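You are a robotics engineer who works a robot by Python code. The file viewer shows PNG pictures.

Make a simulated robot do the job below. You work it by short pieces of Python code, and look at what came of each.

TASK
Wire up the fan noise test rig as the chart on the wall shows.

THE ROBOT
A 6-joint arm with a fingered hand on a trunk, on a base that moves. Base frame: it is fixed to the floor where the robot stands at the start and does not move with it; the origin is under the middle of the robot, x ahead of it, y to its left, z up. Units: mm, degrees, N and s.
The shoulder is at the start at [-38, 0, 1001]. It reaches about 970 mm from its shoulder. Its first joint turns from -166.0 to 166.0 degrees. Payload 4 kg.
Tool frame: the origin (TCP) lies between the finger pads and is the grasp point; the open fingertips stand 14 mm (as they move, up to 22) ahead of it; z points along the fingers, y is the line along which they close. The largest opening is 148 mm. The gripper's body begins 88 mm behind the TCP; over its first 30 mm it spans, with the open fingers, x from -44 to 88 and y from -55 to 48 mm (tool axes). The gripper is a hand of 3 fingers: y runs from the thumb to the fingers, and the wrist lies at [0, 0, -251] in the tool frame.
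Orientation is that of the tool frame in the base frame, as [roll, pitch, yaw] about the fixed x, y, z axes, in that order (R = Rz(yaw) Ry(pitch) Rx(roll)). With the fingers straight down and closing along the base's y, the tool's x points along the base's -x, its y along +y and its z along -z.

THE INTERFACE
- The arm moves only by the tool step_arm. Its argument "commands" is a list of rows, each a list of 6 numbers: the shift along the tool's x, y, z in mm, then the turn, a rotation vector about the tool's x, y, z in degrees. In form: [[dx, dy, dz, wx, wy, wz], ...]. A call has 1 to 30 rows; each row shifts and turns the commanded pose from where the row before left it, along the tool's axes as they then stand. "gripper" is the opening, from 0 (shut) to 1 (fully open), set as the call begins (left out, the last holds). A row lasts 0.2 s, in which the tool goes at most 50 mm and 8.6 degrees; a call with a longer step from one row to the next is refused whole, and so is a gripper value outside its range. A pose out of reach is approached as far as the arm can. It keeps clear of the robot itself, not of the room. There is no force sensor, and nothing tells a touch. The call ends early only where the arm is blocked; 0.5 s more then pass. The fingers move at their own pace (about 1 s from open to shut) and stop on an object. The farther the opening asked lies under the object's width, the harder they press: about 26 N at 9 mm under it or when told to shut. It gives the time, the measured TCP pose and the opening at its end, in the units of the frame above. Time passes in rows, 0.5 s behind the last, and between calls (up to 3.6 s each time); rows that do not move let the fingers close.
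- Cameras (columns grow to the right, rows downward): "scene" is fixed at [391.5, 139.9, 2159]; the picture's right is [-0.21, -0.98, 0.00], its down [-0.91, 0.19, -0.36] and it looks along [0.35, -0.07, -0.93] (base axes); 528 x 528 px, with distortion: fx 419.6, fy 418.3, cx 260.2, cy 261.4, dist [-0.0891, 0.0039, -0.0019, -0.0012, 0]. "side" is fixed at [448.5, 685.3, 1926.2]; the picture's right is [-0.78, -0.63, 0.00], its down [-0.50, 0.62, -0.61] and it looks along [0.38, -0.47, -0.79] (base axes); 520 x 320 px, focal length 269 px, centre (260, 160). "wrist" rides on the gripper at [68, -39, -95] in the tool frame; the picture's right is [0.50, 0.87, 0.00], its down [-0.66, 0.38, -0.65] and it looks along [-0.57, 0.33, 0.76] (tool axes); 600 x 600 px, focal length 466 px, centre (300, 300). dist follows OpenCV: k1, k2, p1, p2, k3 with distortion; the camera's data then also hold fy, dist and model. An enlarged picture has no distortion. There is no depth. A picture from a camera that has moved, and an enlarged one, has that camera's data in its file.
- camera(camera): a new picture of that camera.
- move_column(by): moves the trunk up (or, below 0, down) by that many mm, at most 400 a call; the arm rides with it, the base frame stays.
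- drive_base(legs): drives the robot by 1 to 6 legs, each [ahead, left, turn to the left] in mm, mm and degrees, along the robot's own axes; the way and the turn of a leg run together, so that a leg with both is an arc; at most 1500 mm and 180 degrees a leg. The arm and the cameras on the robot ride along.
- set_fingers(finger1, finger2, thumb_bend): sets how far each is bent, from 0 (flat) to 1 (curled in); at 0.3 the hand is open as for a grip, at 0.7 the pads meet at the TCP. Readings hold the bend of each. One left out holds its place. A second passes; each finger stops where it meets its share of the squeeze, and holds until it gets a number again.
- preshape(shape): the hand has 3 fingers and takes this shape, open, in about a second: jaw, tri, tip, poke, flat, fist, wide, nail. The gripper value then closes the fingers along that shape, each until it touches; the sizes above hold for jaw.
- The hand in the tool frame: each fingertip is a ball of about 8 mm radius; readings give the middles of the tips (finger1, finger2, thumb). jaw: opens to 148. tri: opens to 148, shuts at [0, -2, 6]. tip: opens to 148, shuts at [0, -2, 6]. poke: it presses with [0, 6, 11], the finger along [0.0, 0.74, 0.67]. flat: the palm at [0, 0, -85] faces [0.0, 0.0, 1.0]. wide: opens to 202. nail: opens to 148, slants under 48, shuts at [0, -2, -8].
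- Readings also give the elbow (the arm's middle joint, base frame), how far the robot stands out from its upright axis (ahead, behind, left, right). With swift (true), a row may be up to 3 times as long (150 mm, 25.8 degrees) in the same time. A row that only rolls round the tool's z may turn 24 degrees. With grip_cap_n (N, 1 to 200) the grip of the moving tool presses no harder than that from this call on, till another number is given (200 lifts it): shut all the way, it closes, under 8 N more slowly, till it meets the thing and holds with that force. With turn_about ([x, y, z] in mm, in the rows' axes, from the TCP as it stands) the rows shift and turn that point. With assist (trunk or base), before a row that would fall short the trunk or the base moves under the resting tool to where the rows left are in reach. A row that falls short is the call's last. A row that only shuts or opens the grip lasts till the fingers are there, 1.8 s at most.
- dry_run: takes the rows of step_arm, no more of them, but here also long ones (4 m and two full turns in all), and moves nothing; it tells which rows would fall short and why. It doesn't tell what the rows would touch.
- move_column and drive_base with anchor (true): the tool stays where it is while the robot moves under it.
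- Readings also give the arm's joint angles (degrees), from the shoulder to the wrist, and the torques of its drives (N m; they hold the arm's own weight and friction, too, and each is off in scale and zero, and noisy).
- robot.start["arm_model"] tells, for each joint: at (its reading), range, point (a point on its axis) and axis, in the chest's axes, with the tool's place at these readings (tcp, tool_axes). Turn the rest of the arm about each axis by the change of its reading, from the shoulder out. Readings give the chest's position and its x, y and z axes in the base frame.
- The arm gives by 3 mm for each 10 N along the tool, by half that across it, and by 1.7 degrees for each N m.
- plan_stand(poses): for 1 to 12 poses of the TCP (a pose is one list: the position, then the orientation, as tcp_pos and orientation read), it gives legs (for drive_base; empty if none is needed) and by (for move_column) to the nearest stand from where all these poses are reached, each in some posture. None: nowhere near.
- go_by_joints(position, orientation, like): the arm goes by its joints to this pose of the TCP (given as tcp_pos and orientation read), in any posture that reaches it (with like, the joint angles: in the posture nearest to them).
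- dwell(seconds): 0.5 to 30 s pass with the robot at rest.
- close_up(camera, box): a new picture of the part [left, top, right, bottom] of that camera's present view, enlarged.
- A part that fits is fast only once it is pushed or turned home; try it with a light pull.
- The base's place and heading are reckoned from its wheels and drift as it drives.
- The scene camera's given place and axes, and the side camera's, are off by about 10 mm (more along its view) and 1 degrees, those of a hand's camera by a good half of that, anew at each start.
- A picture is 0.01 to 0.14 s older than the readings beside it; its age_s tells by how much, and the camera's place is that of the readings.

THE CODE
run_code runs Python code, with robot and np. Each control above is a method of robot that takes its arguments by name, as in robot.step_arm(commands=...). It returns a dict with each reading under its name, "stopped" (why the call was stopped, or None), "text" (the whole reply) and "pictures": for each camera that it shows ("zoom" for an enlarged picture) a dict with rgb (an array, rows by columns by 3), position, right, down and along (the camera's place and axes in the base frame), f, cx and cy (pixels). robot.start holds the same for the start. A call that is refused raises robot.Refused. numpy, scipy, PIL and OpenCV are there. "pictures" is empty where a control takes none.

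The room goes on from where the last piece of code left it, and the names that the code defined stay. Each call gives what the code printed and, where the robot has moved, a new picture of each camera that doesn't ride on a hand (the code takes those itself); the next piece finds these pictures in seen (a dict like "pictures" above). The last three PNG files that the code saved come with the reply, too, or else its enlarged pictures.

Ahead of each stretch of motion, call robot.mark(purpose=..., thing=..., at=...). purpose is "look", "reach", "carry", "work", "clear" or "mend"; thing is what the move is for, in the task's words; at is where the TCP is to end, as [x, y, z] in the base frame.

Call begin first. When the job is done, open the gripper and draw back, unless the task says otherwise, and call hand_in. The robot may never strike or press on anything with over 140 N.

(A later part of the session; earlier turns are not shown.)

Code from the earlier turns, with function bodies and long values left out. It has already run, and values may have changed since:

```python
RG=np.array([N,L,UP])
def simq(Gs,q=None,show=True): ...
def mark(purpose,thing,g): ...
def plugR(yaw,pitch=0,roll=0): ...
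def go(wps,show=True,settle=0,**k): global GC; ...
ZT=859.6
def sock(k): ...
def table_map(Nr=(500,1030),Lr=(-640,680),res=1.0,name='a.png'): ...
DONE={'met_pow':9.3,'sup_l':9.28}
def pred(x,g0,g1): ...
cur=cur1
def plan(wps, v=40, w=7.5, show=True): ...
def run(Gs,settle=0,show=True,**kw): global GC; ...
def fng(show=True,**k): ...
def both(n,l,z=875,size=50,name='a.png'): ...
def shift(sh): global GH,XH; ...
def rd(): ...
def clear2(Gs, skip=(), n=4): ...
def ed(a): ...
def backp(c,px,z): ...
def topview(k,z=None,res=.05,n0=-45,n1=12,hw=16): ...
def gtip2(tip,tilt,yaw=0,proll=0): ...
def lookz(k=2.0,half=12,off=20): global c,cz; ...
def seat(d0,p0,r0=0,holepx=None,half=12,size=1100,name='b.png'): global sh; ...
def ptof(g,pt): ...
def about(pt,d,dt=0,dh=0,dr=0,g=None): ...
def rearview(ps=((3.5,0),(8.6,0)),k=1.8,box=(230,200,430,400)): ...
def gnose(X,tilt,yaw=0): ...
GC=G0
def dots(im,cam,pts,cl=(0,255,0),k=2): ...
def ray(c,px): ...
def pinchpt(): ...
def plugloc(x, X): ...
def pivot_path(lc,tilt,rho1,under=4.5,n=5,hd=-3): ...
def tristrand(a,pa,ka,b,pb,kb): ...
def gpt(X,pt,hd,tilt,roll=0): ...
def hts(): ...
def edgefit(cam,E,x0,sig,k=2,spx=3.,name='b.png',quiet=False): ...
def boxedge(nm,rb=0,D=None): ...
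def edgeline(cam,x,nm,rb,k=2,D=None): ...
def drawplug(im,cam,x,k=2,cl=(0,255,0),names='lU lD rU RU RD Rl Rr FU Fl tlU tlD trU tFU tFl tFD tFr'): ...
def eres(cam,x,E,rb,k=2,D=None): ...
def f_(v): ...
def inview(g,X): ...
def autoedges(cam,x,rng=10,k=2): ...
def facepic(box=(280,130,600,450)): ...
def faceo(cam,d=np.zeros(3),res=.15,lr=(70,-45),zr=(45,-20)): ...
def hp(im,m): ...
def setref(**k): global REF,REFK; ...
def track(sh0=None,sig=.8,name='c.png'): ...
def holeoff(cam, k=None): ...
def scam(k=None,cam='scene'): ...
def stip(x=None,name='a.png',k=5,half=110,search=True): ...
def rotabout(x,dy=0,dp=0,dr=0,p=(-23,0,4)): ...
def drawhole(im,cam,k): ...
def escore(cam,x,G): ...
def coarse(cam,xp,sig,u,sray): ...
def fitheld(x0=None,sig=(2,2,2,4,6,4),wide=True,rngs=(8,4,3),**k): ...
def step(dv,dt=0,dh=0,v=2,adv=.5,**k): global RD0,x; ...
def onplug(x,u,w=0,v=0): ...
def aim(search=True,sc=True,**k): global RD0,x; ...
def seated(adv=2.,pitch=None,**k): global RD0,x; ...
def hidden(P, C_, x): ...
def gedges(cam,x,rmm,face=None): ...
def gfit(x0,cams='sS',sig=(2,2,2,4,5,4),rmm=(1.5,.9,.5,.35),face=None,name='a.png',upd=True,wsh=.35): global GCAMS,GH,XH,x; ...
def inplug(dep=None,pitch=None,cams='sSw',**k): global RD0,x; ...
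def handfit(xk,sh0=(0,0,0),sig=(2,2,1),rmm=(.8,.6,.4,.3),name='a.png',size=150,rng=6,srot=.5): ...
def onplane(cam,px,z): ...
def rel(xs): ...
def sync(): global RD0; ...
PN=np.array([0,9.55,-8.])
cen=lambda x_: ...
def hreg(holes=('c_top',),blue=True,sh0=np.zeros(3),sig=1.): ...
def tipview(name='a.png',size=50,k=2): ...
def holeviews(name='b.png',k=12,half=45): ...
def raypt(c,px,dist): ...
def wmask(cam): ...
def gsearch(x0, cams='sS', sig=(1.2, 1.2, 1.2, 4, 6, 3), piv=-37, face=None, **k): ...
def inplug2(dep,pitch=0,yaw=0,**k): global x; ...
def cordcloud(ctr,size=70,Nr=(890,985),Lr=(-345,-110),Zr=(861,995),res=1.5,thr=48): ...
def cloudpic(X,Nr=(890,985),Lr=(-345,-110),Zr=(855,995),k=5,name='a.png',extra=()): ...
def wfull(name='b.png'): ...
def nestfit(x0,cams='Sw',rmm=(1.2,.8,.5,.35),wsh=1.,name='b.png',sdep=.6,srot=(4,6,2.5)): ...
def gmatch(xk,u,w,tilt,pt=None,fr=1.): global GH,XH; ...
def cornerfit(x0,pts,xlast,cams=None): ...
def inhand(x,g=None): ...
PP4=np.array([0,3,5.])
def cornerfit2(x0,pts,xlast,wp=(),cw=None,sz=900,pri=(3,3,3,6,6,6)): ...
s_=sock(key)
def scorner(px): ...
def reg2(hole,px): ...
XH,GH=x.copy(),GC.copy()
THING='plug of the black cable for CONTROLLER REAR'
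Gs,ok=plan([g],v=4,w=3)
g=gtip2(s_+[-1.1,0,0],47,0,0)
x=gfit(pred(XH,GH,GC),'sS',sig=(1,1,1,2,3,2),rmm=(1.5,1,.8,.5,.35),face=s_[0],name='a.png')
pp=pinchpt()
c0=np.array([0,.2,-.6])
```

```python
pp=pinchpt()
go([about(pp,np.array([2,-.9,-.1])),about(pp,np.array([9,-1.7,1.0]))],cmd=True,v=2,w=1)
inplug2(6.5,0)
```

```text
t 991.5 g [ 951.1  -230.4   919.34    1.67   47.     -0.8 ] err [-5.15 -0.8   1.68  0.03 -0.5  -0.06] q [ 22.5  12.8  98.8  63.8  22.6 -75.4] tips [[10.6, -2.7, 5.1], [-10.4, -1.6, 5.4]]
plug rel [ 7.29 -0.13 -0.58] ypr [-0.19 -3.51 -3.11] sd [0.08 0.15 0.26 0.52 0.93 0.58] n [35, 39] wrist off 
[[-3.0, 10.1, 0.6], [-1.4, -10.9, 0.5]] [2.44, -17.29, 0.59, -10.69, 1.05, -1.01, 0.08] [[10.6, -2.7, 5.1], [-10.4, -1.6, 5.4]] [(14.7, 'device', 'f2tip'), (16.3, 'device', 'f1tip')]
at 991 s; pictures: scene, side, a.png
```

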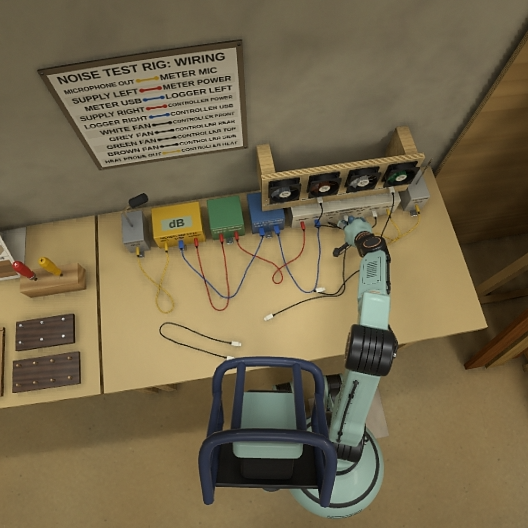

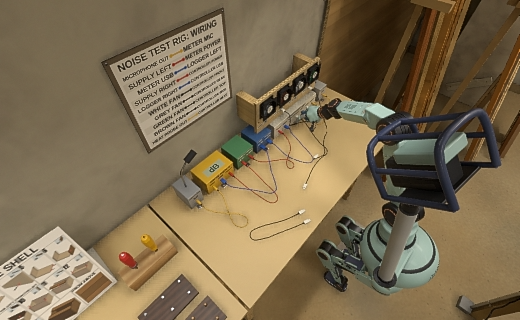

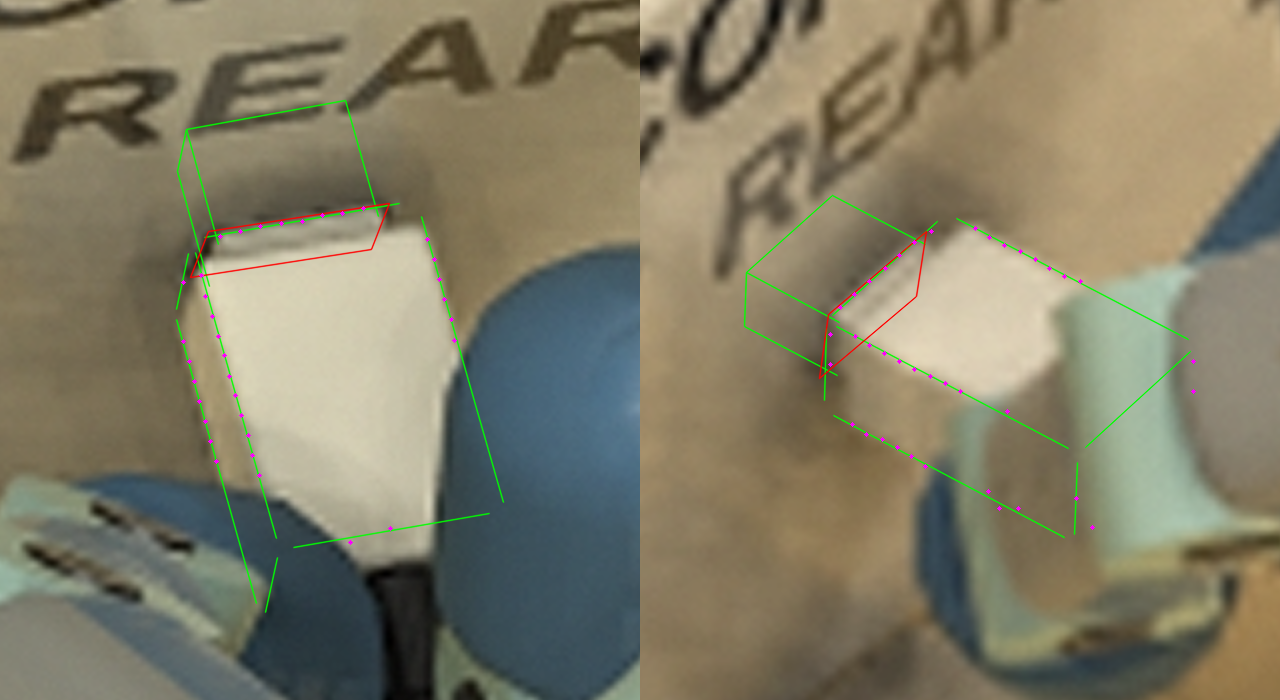

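```python
x=gfit(np.r_[s_+[5.5,0,0],0,-1,0],'sS',sig=(1,.4,.4,2,3,1),rmm=(.8,.6,.5,.35),face=s_[0],name='b.png')
pp=pinchpt();dz=np.clip(np.radians(x[4])*35,-1.5,1.5)*.7;dl=np.clip(np.radians(x[3])*35,-1,1)*.7;print(dl,dz)
go([about(pp,np.array([6,dl,.9+dz]))],cmd=True,v=2,w=1)
x=gfit(np.r_[s_+[8,0,0],0,0,0],'sS',sig=(1,.4,.4,2,3,1),rmm=(.8,.6,.5,.35),face=s_[0],name='a.png');print(cur['joint torques'])
```

```text
plug rel [ 5.54 -0.09 -0.07] ypr [ 0.2  -0.81 -2.63] sd [0.07 0.13 0.22 0.51 0.75 0.56] n [39, 35] wrist off 
0.08443597664260212 -0.3455372370706499
t 992.6 g [ 954.11 -230.44  919.14    1.67   47.     -0.8 ] err [-8.14 -0.93  0.93  0.03 -0.5  -0.06] q [ 22.3  13.3  97.8  62.4  22.7 -73.9] tips [[9.7, -4.2, 5.0], [-9.0, -3.0, 5.4]]
plug rel [8.29 0.06 0.2 ] ypr [ 0.9  -0.36 -2.62] sd [0.07 0.14 0.23 0.53 0.77 0.59] n [35, 30] wrist off 
[0.61, -18.78, 0.44, -11.89, 1.26, -1.25, 0.11]
at 993 s; pictures: scene, side, b.png, a.png
```

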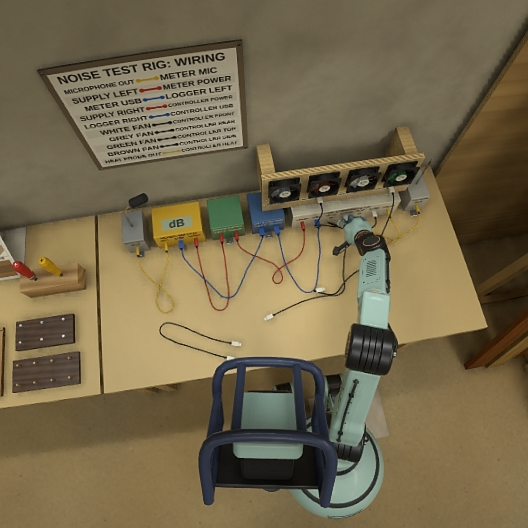

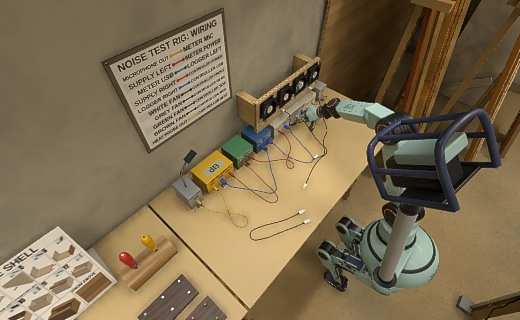

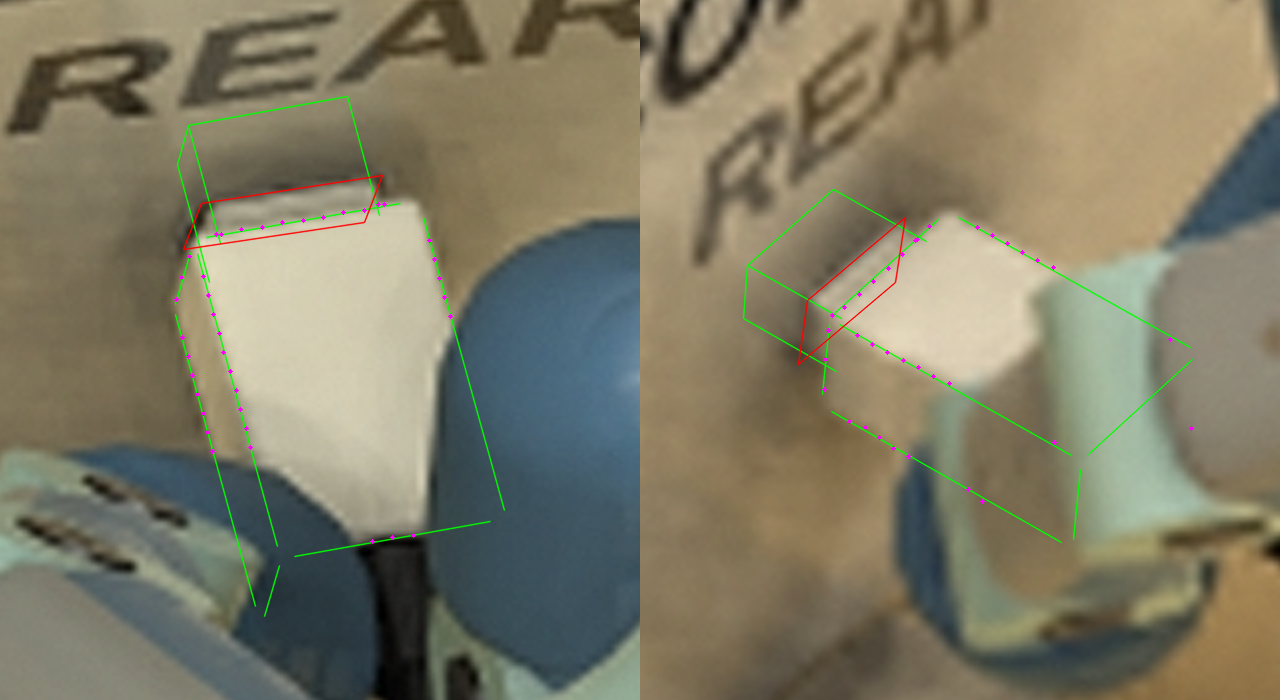

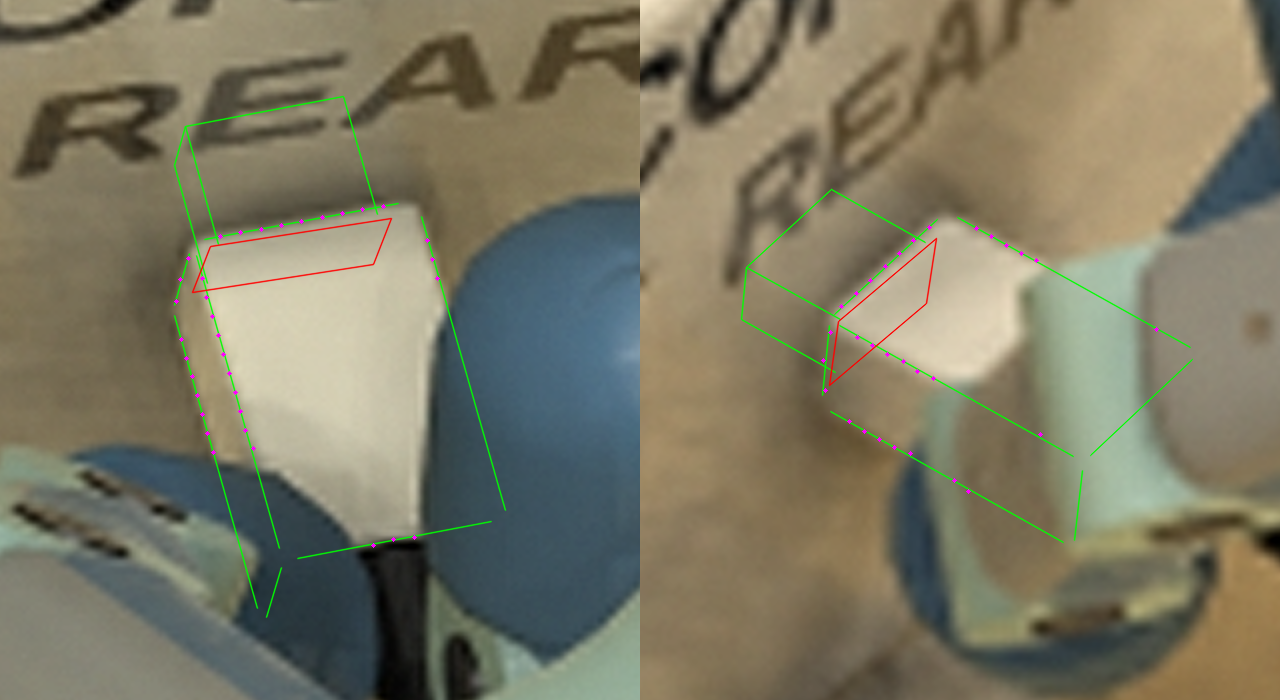

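```python
pp=pinchpt();mark('clear',THING,about(pp,np.array([-70,0,80.])))
go([about(pp,np.array([-14.5,.3,-3.8]))],cmd=True,v=7);print(cur['joint torques'])
fng(a=.63,b=.63);DONE['c_rear']='K3'
x=gfit(np.r_[s_+[8,0,0],0,0,0],'sS',sig=(1,.4,.4,2,3,1),rmm=(.8,.6,.5,.35),face=s_[0],name='b.png')
tl=table_map((560,1000),(-420,330),.5)
```

```text
t 994.4 g [ 944.95 -230.22  915.94    1.47   47.2    -0.8 ] err [-2.81 -1.01  1.52 -0.17 -0.3  -0.06] q [ 22.7  12.1 100.5  66.7  22.2 -78.6] tips [[9.3, 5.4, 7.2], [-10.3, 4.1, 7.0]]
[2.25, -18.04, 0.41, -7.47, 0.31, -0.13, 0.14]
t 995.7 bend [0.63, 0.63, 1.0] [[18.0, 9.5, 5.6], [-17.4, 10.0, 6.6], [0.2, 28.1, -40.5]] w 38.7
plug rel [ 8.35 -0.1  -0.12] ypr [ 0.34 -0.98 -1.43] sd [0.07 0.11 0.18 0.33 0.55 0.49] n [58, 31] wrist off
at 996 s; pictures: scene, side, b.png, a.png
```

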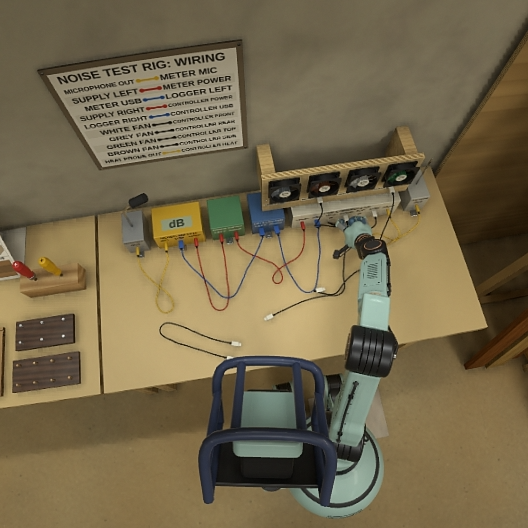

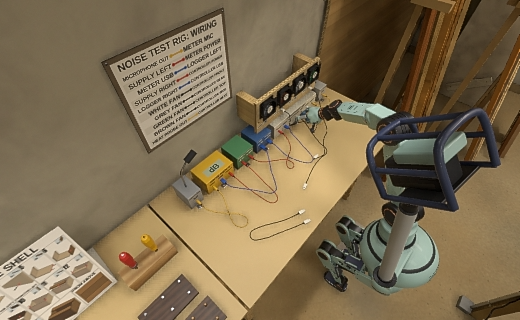

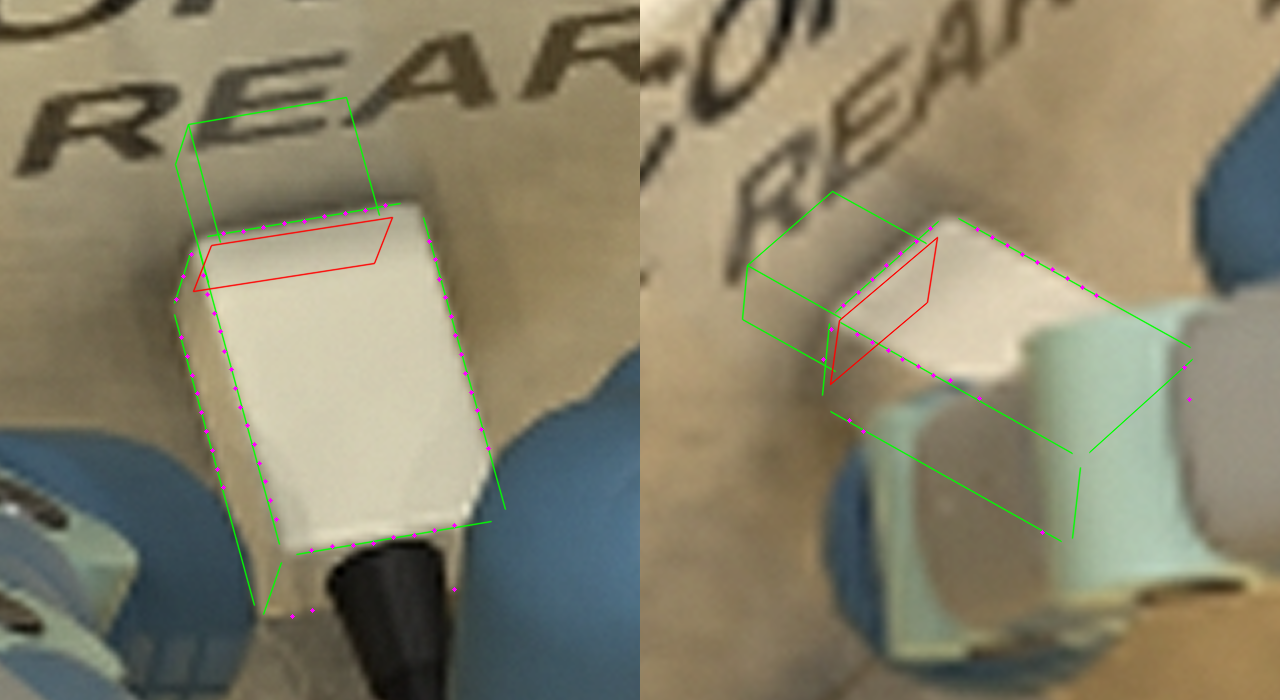

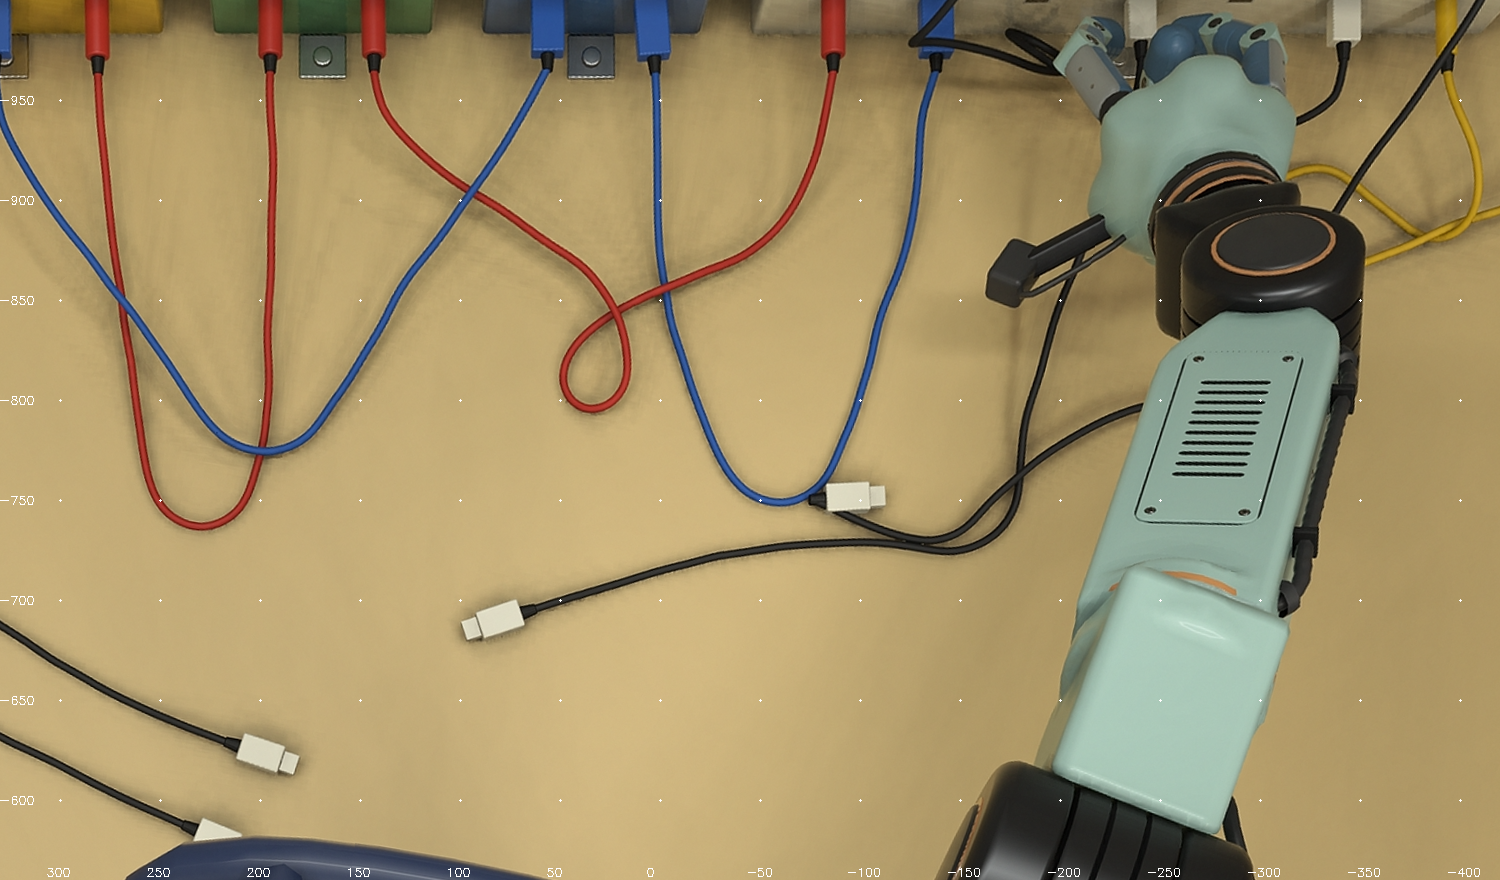

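```python
xk=gfit(np.r_[685,98,ZT+4.5,107,0,0],'s',sig=(2,2,.05,4,.1,.1),rmm=(2,1.5,1.2,.9,.5,.35),upd=False,name='a.png');xk[4:]=0;xk[2]=ZT+4.5;print(xk)
pp=pinchpt()
wp=[about(pp,np.array([-8,0,22.])),about(pp,np.array([-40,5,68.]),dt=-5,dh=6)]
Gs,ok=plan(wp,v=25,w=6);print(clear2(Gs));run(Gs)
THING='plug of the black cable for the grey fan'
gA=gpt(onplug(xk,4,36),PN,xk[3],30);mark('reach',THING,gpt(onplug(xk,7.5,7),PN,xk[3],30))
Gs,ok=plan([gpt(np.array([820,-100,985.]),PN,50,35),gpt(np.array([715,40,940.]),PN,98,30),gA],v=45,w=8);simq(Gs);print(clear2(Gs),len(Gs))
if ok:
    run(Gs,gripper=.15,grip_cap_n=8);fng(t=1)
    shift(rd()*0);sh=handfit(xk,sh0=(2,-1.5,-.5),sig=(2,2,1),rng=3.6);print(hts(),rd())
both(955,-185,895,45,'c.png');X=cordcloud((945,-220,915));cloudpic(X,name='b.png')
```

```text
plug rel [-299.92  327.8   -35.54] ypr [107.88   0.    -0.1 ] sd [0.05 0.04 0.06 0.16 0.1  0.17] n [71] wrist off 
[684.44  98.59 864.1  107.88   0.     0.  ]
6 rows 1 0 every row is in reach []
[(8.3, 'c_rear', 'f2tip'), (9.6, 'c_rear', 'f1tip'), (17.2, 'device', 'f2tip'), (19.4, 'device', 'f1tip')]
t 997.5 g [ 905.05 -227.88  984.66    7.47   42.5    -0.7 ] err [-3.55 -2.55  1.24 -0.17  0.    0.04] q [ 26.8   5.   97.   47.5  37.  -63.7] tips [[18.0, 9.5, 5.6], [-17.4, 10.0, 6.6]]
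15 rows 1 0 every row is in reach []
n 15 end q [  -2.    1.  111.   31.   68. -121.] min [  -2.   -2.   97.   31.   40. -121.] max [ 27.   5. 111.  48.  72. -67.] step [4. 1. 2. 2. 6. 6.] err 0.0
[(19.4, 'table', 'f2tip'), (20.0, 'table', 'f1tip'), (37.6, 'table', 'thpip'), (63.8, 'device', 'f2tip')] 15
t 1001.0 g [688.58  71.31 900.88 107.87  30.1   -0.  ] err [-4.38 -0.85  1.81 -0.01  0.1  -0.  ] q [  -1.3    0.1  111.4   30.8   68.  -121.7] tips [[16.8, 9.8, -9.3], [-16.5, 10.0, -7.9]]
t 1002.3 bend [0.69, 0.69, 0.89] [[16.8, 9.8, -9.3], [-16.5, 10.0, -7.9], [0.6, 2.6, -16.9]] w 5.0
hand shift [ 0.1  -0.85  1.41] rot [-0.02 -0.8   0.06] ray [ 0.23  0.77 -0.59] n 81
[43.83 42.78 46.82] [-4.59  1.03  1.91]
at 1002 s; pictures: scene, side, a.png, c.png, b.png
```

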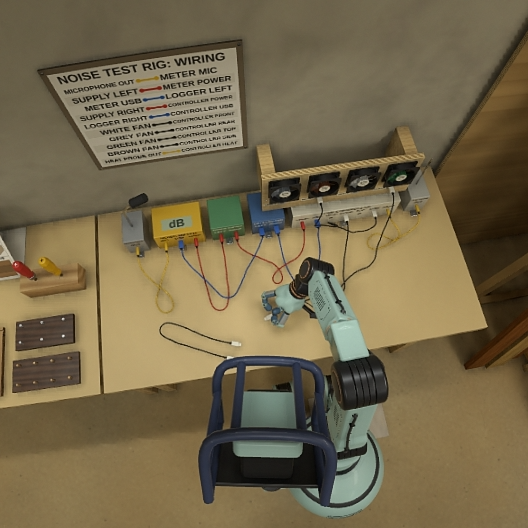

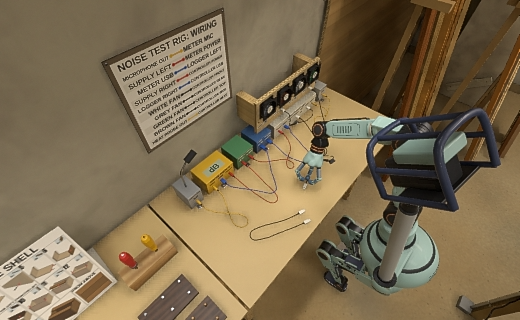

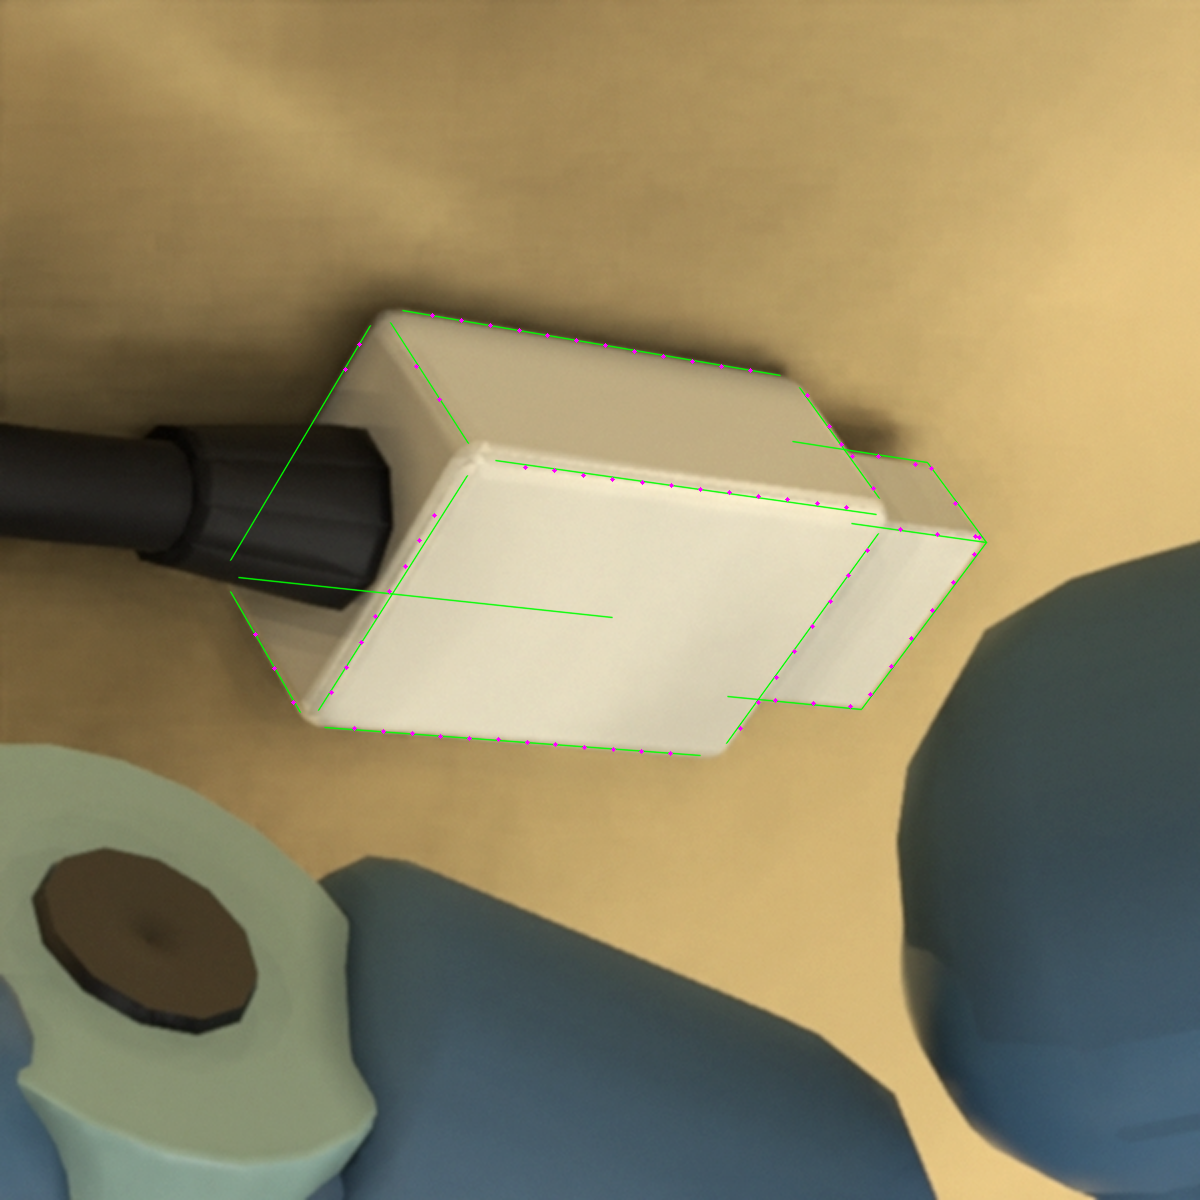

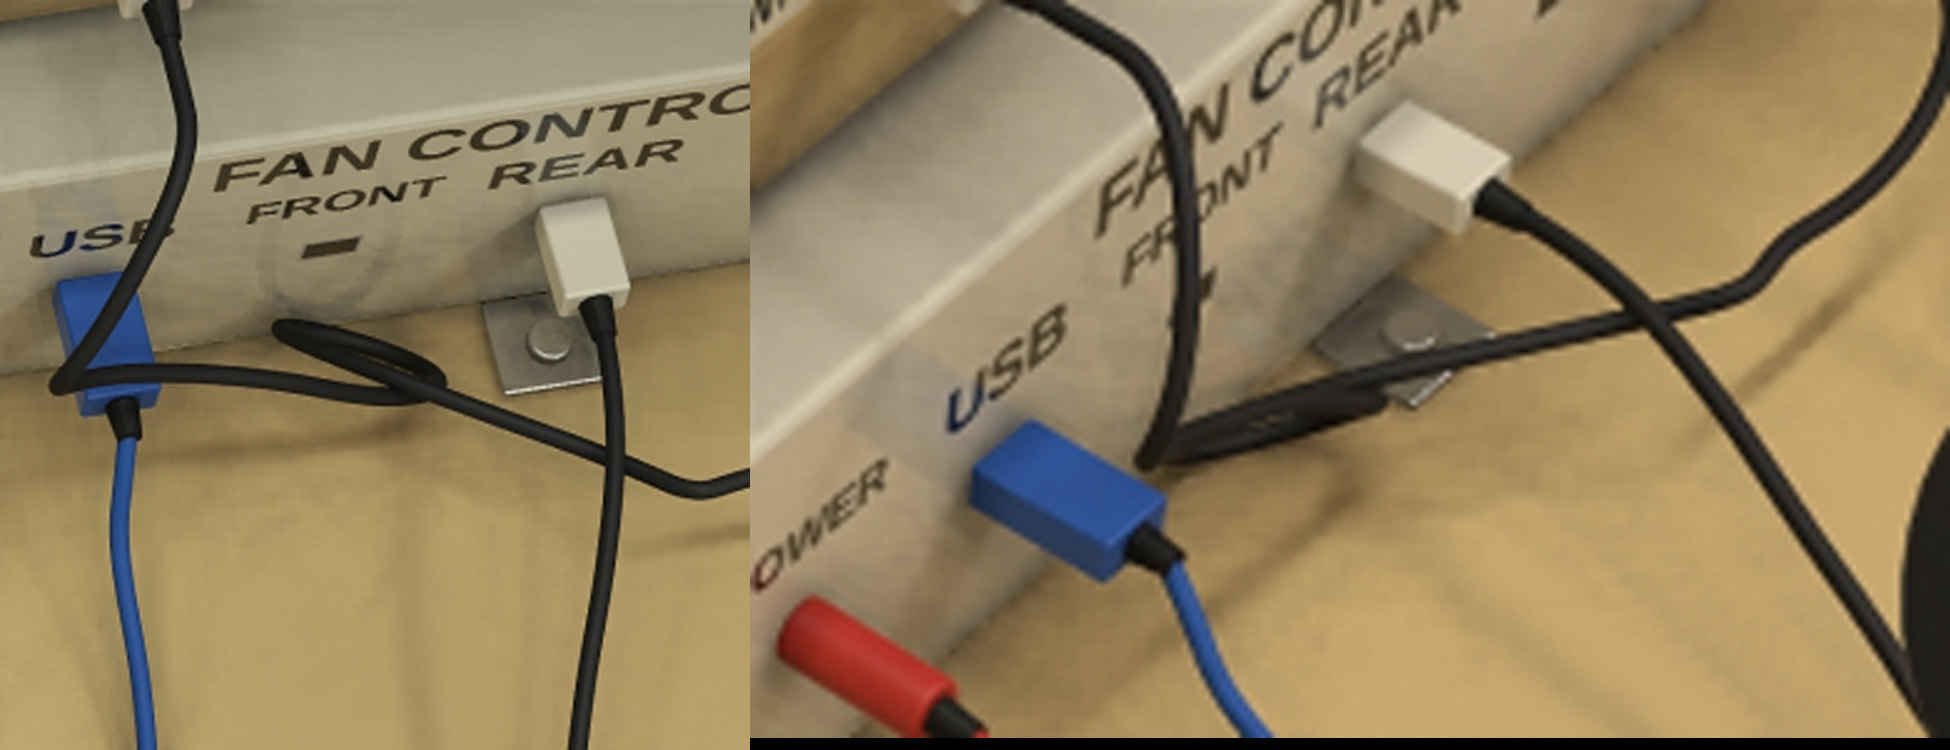

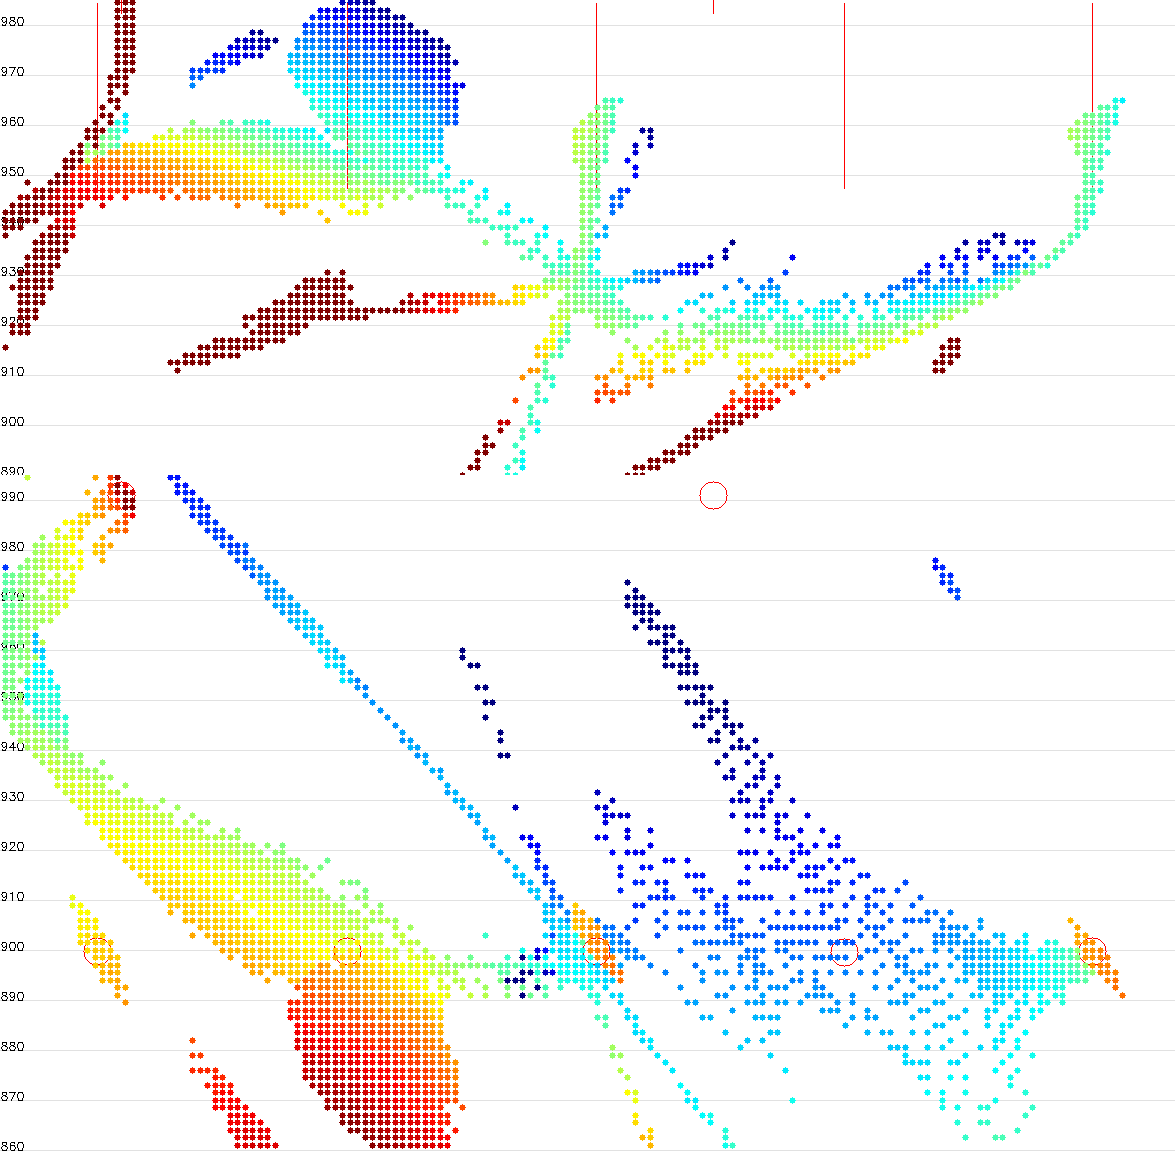

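```python
shift(sh);RD0=rd();Rb=RG@plugR(xk[3],0,0)
Gs,ok=plan([gpt(onplug(xk,7,17),PN,xk[3],30),gpt(onplug(xk,8.3,6.9),PN,xk[3],30)],v=12);run(Gs,settle=1)
sh=handfit(xk,sig=(1,1,1),rng=2.4);print(hts(),cur['joint torques'],cur['bend'],plugloc(xk,ptof(GC,PN)+sh)+[30,0,0])
```

```text
3 rows 1 0 every row is in reach []
t 1003.6 g [686.88  75.13 870.58 107.87  30.1   -0.  ] err [-4.76 -1.13  0.61 -0.01  0.1  -0.  ] q [  -1.9    2.3  114.    32.    63.5 -123.9] tips [[16.8, 9.8, -9.3], [-16.5, 10.0, -7.9]]
hand shift [ 0.85 -0.23 -0.14] rot [ 0.45 -0.28 -0.24] ray [ 0.27  0.85 -0.45] n 44
[13.26 12.15 46.  ] [1.38, -14.29, 0.64, -6.0, 0.45, 0.2, 0.11] [0.69, 0.69, 0.99] [ 7.82 -0.73  6.76]
at 1004 s; pictures: scene, side, a.png
```

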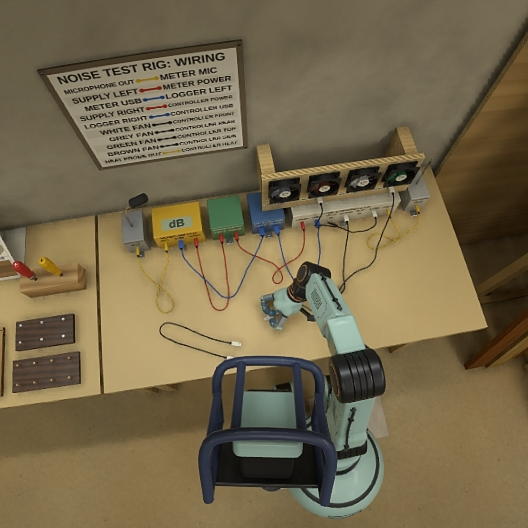

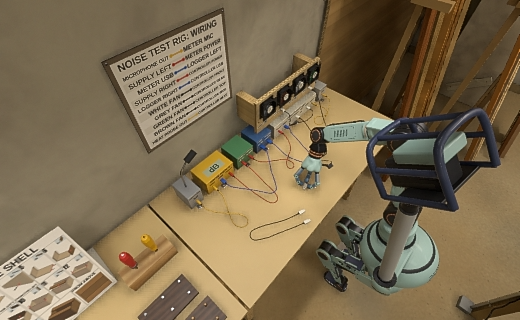

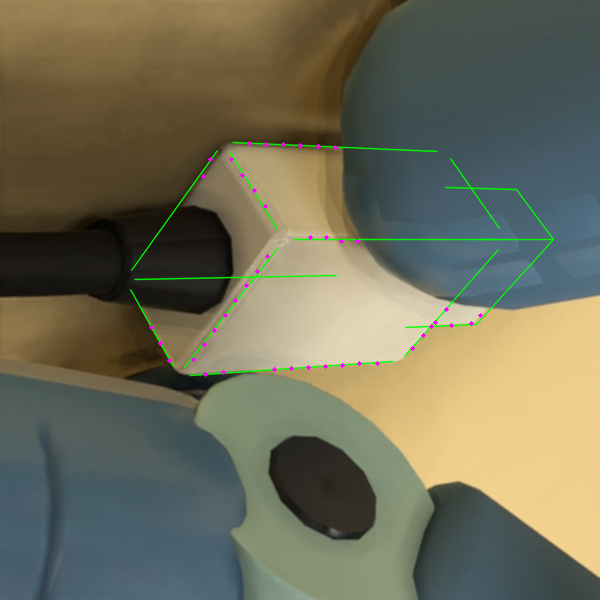

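```python
shift(sh);RD0=rd();key='c_top';s_=sock(key)
fng(a=1,b=1);print(hts(),rel(xk))
x0=xk.copy();x0[:3]+=Rb@[-2.5,0,0]
x=gfit(x0,'w',sig=(1.5,1.5,.5,3,3,3),rmm=(2,1.5,1.2,.9,.5,.35),wsh=.3);print(x,rel(x))
if cur['fingertips'][0][0]-cur['fingertips'][1][0]>24 and abs(x[3]-xk[3])<6:
    pp=pinchpt();mark('carry',THING,gpt(s_+[-25,0,7],pp,0,32))
    go([about(pp,Rb@[0,0,5.]),about(pp,Rb@[-6,-3,28.],dh=-4)],cmd=True,v=10,w=4);print(hts(),cur['joint torques'])
    x=gfit(pred(XH,GH,GC),'w',sig=(1.5,1.5,1.5,3,4,3),rmm=(2,1.5,1.2,.9,.5,.35),wsh=.01,name='b.png');print(x,rel(x))
    wp=[gpt(np.array([760,35,930.]),pp,72,31),gpt(np.array([845,-80,955.]),pp,30,32),gpt(np.array([905,-225,970.]),pp,4,32),gtip2(np.array([972,s_[1]-1,950.]),32,0,0),gtip2(s_+[-6,-1,3],31,0,0)]
    Gs,ok=plan(wp,v=22,w=6);simq(Gs);print(clear2(Gs),len(Gs))
```

```text
t 1004.6 bend [0.71, 0.72, 1.0] [[14.0, 6.0, -10.1], [-14.4, 7.4, -8.7], [0.1, 26.7, -42.5]] w 26.7
[12.25 11.74 50.66] [[3.7, 13.3, 6.8], [5.6, -15.1, 6.3]]
plug rel [-298.6   375.34  -35.45] ypr [110.15   1.41  -1.76] sd [0.44 0.55 0.43 0.49 0.4  0.88] n [33] wrist off [ 0.03  0.02 -0.12]
[685.69  96.54 864.05 110.15   1.41  -1.76] [[6.8, 14.5, 7.9], [7.5, -13.9, 6.5]]
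t 1005.8 g [691.86  71.14 897.28 103.97  30.     0.  ] err [-5.42 -0.13 -0.55  0.09 -0.    0.  ] q [  -0.9   -0.3  112.4   32.    65.9 -119.5] tips [[14.0, 6.0, -10.1], [-13.2, 5.7, -9.3]]
[38.75 37.9  77.99] [1.11, -12.93, 0.39, -6.59, 0.45, 0.32, 0.1]
plug rel [-292.23  370.74   -7.65] ypr [104.9    1.09  -1.49] sd [0.19 0.36 0.2  0.33 0.3  0.62] n [35] wrist off [-0. -0. -0.]
[692.06  91.94 891.86 104.9    1.09  -1.49] [[6.7, 14.1, 7.9], [6.4, -13.1, 6.3]]
28 rows 1 0 every row is in reach []
n 28 end q [ 25.  21.  79.  28.  42. -39.] min [  -1.   -3.   77.   27.   42. -117.] max [ 26.  21. 112.  39.  65. -37.] step [1. 3. 4. 1. 2. 5.] err 0.0
[(7.3, 'c_side', 'f2dip'), (9.5, 'c_rear', 'f1dip'), (13.3, 'device', 'f1dip'), (14.6, 'device', 'f2dip')] 28
at 1006 s; pictures: scene, side, a.png, b.png
```

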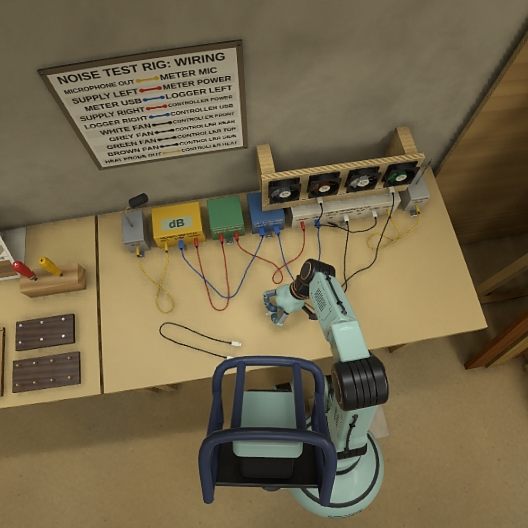

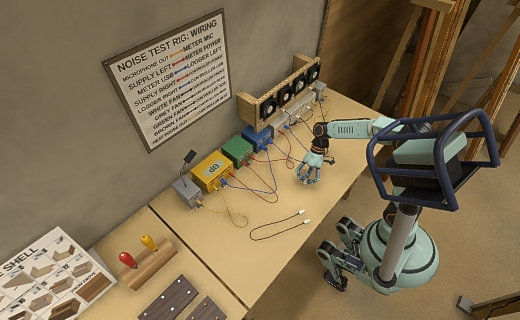

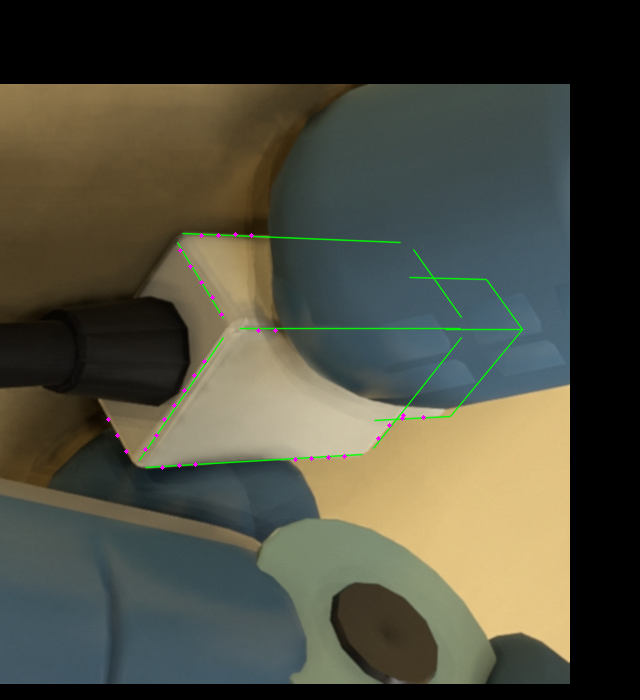

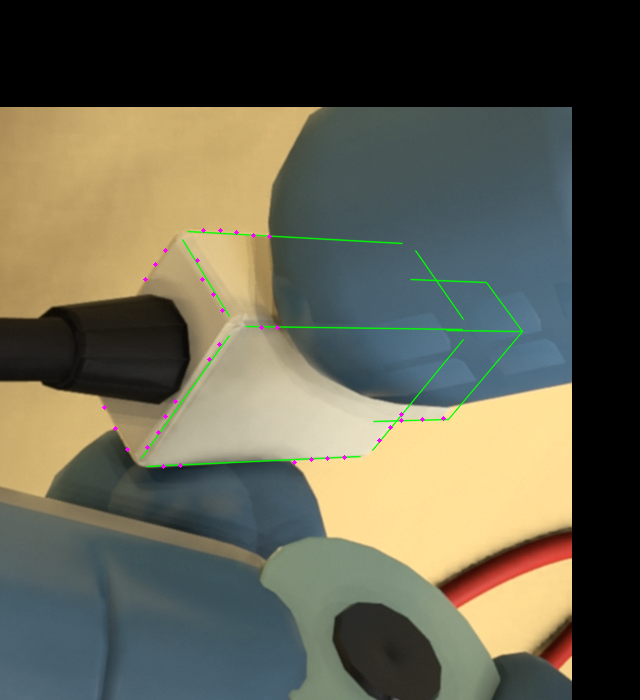

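```python
run(Gs,settle=1)
x=gfit(pred(XH,GH,GC),'w',sig=(1.5,1.5,1.5,3,4,3),rmm=(2,1.5,1.2,.9,.5,.35),wsh=.01,name='a.png');print(rel(x),cur['joint torques'])
tipview('a.png');wfull('b.png');holeviews('c.png')
```

```text
t 1011.9 g [ 952.6  -280.12  908.31   -0.93   30.9     1.6 ] err [-4.27 -0.43  0.21  0.03 -0.1   0.09] q [ 25.7  21.   79.5  28.2  42.2 -39.2] tips [[14.8, 5.9, -8.1], [-13.0, 5.9, -10.4]]
plug rel [-6.52 -0.77  3.96] ypr [-1.4   3.98 -0.57] sd [0.27 0.24 0.21 0.29 0.27 0.71] n [31] wrist off [-0.  0.  0.]
[[7.9, 14.1, 6.0], [7.0, -13.7, 7.0]] [3.17, -20.11, 0.67, -7.81, 0.35, -0.51, 0.06]
at 1012 s; pictures: scene, side, a.png, b.png, c.png
```

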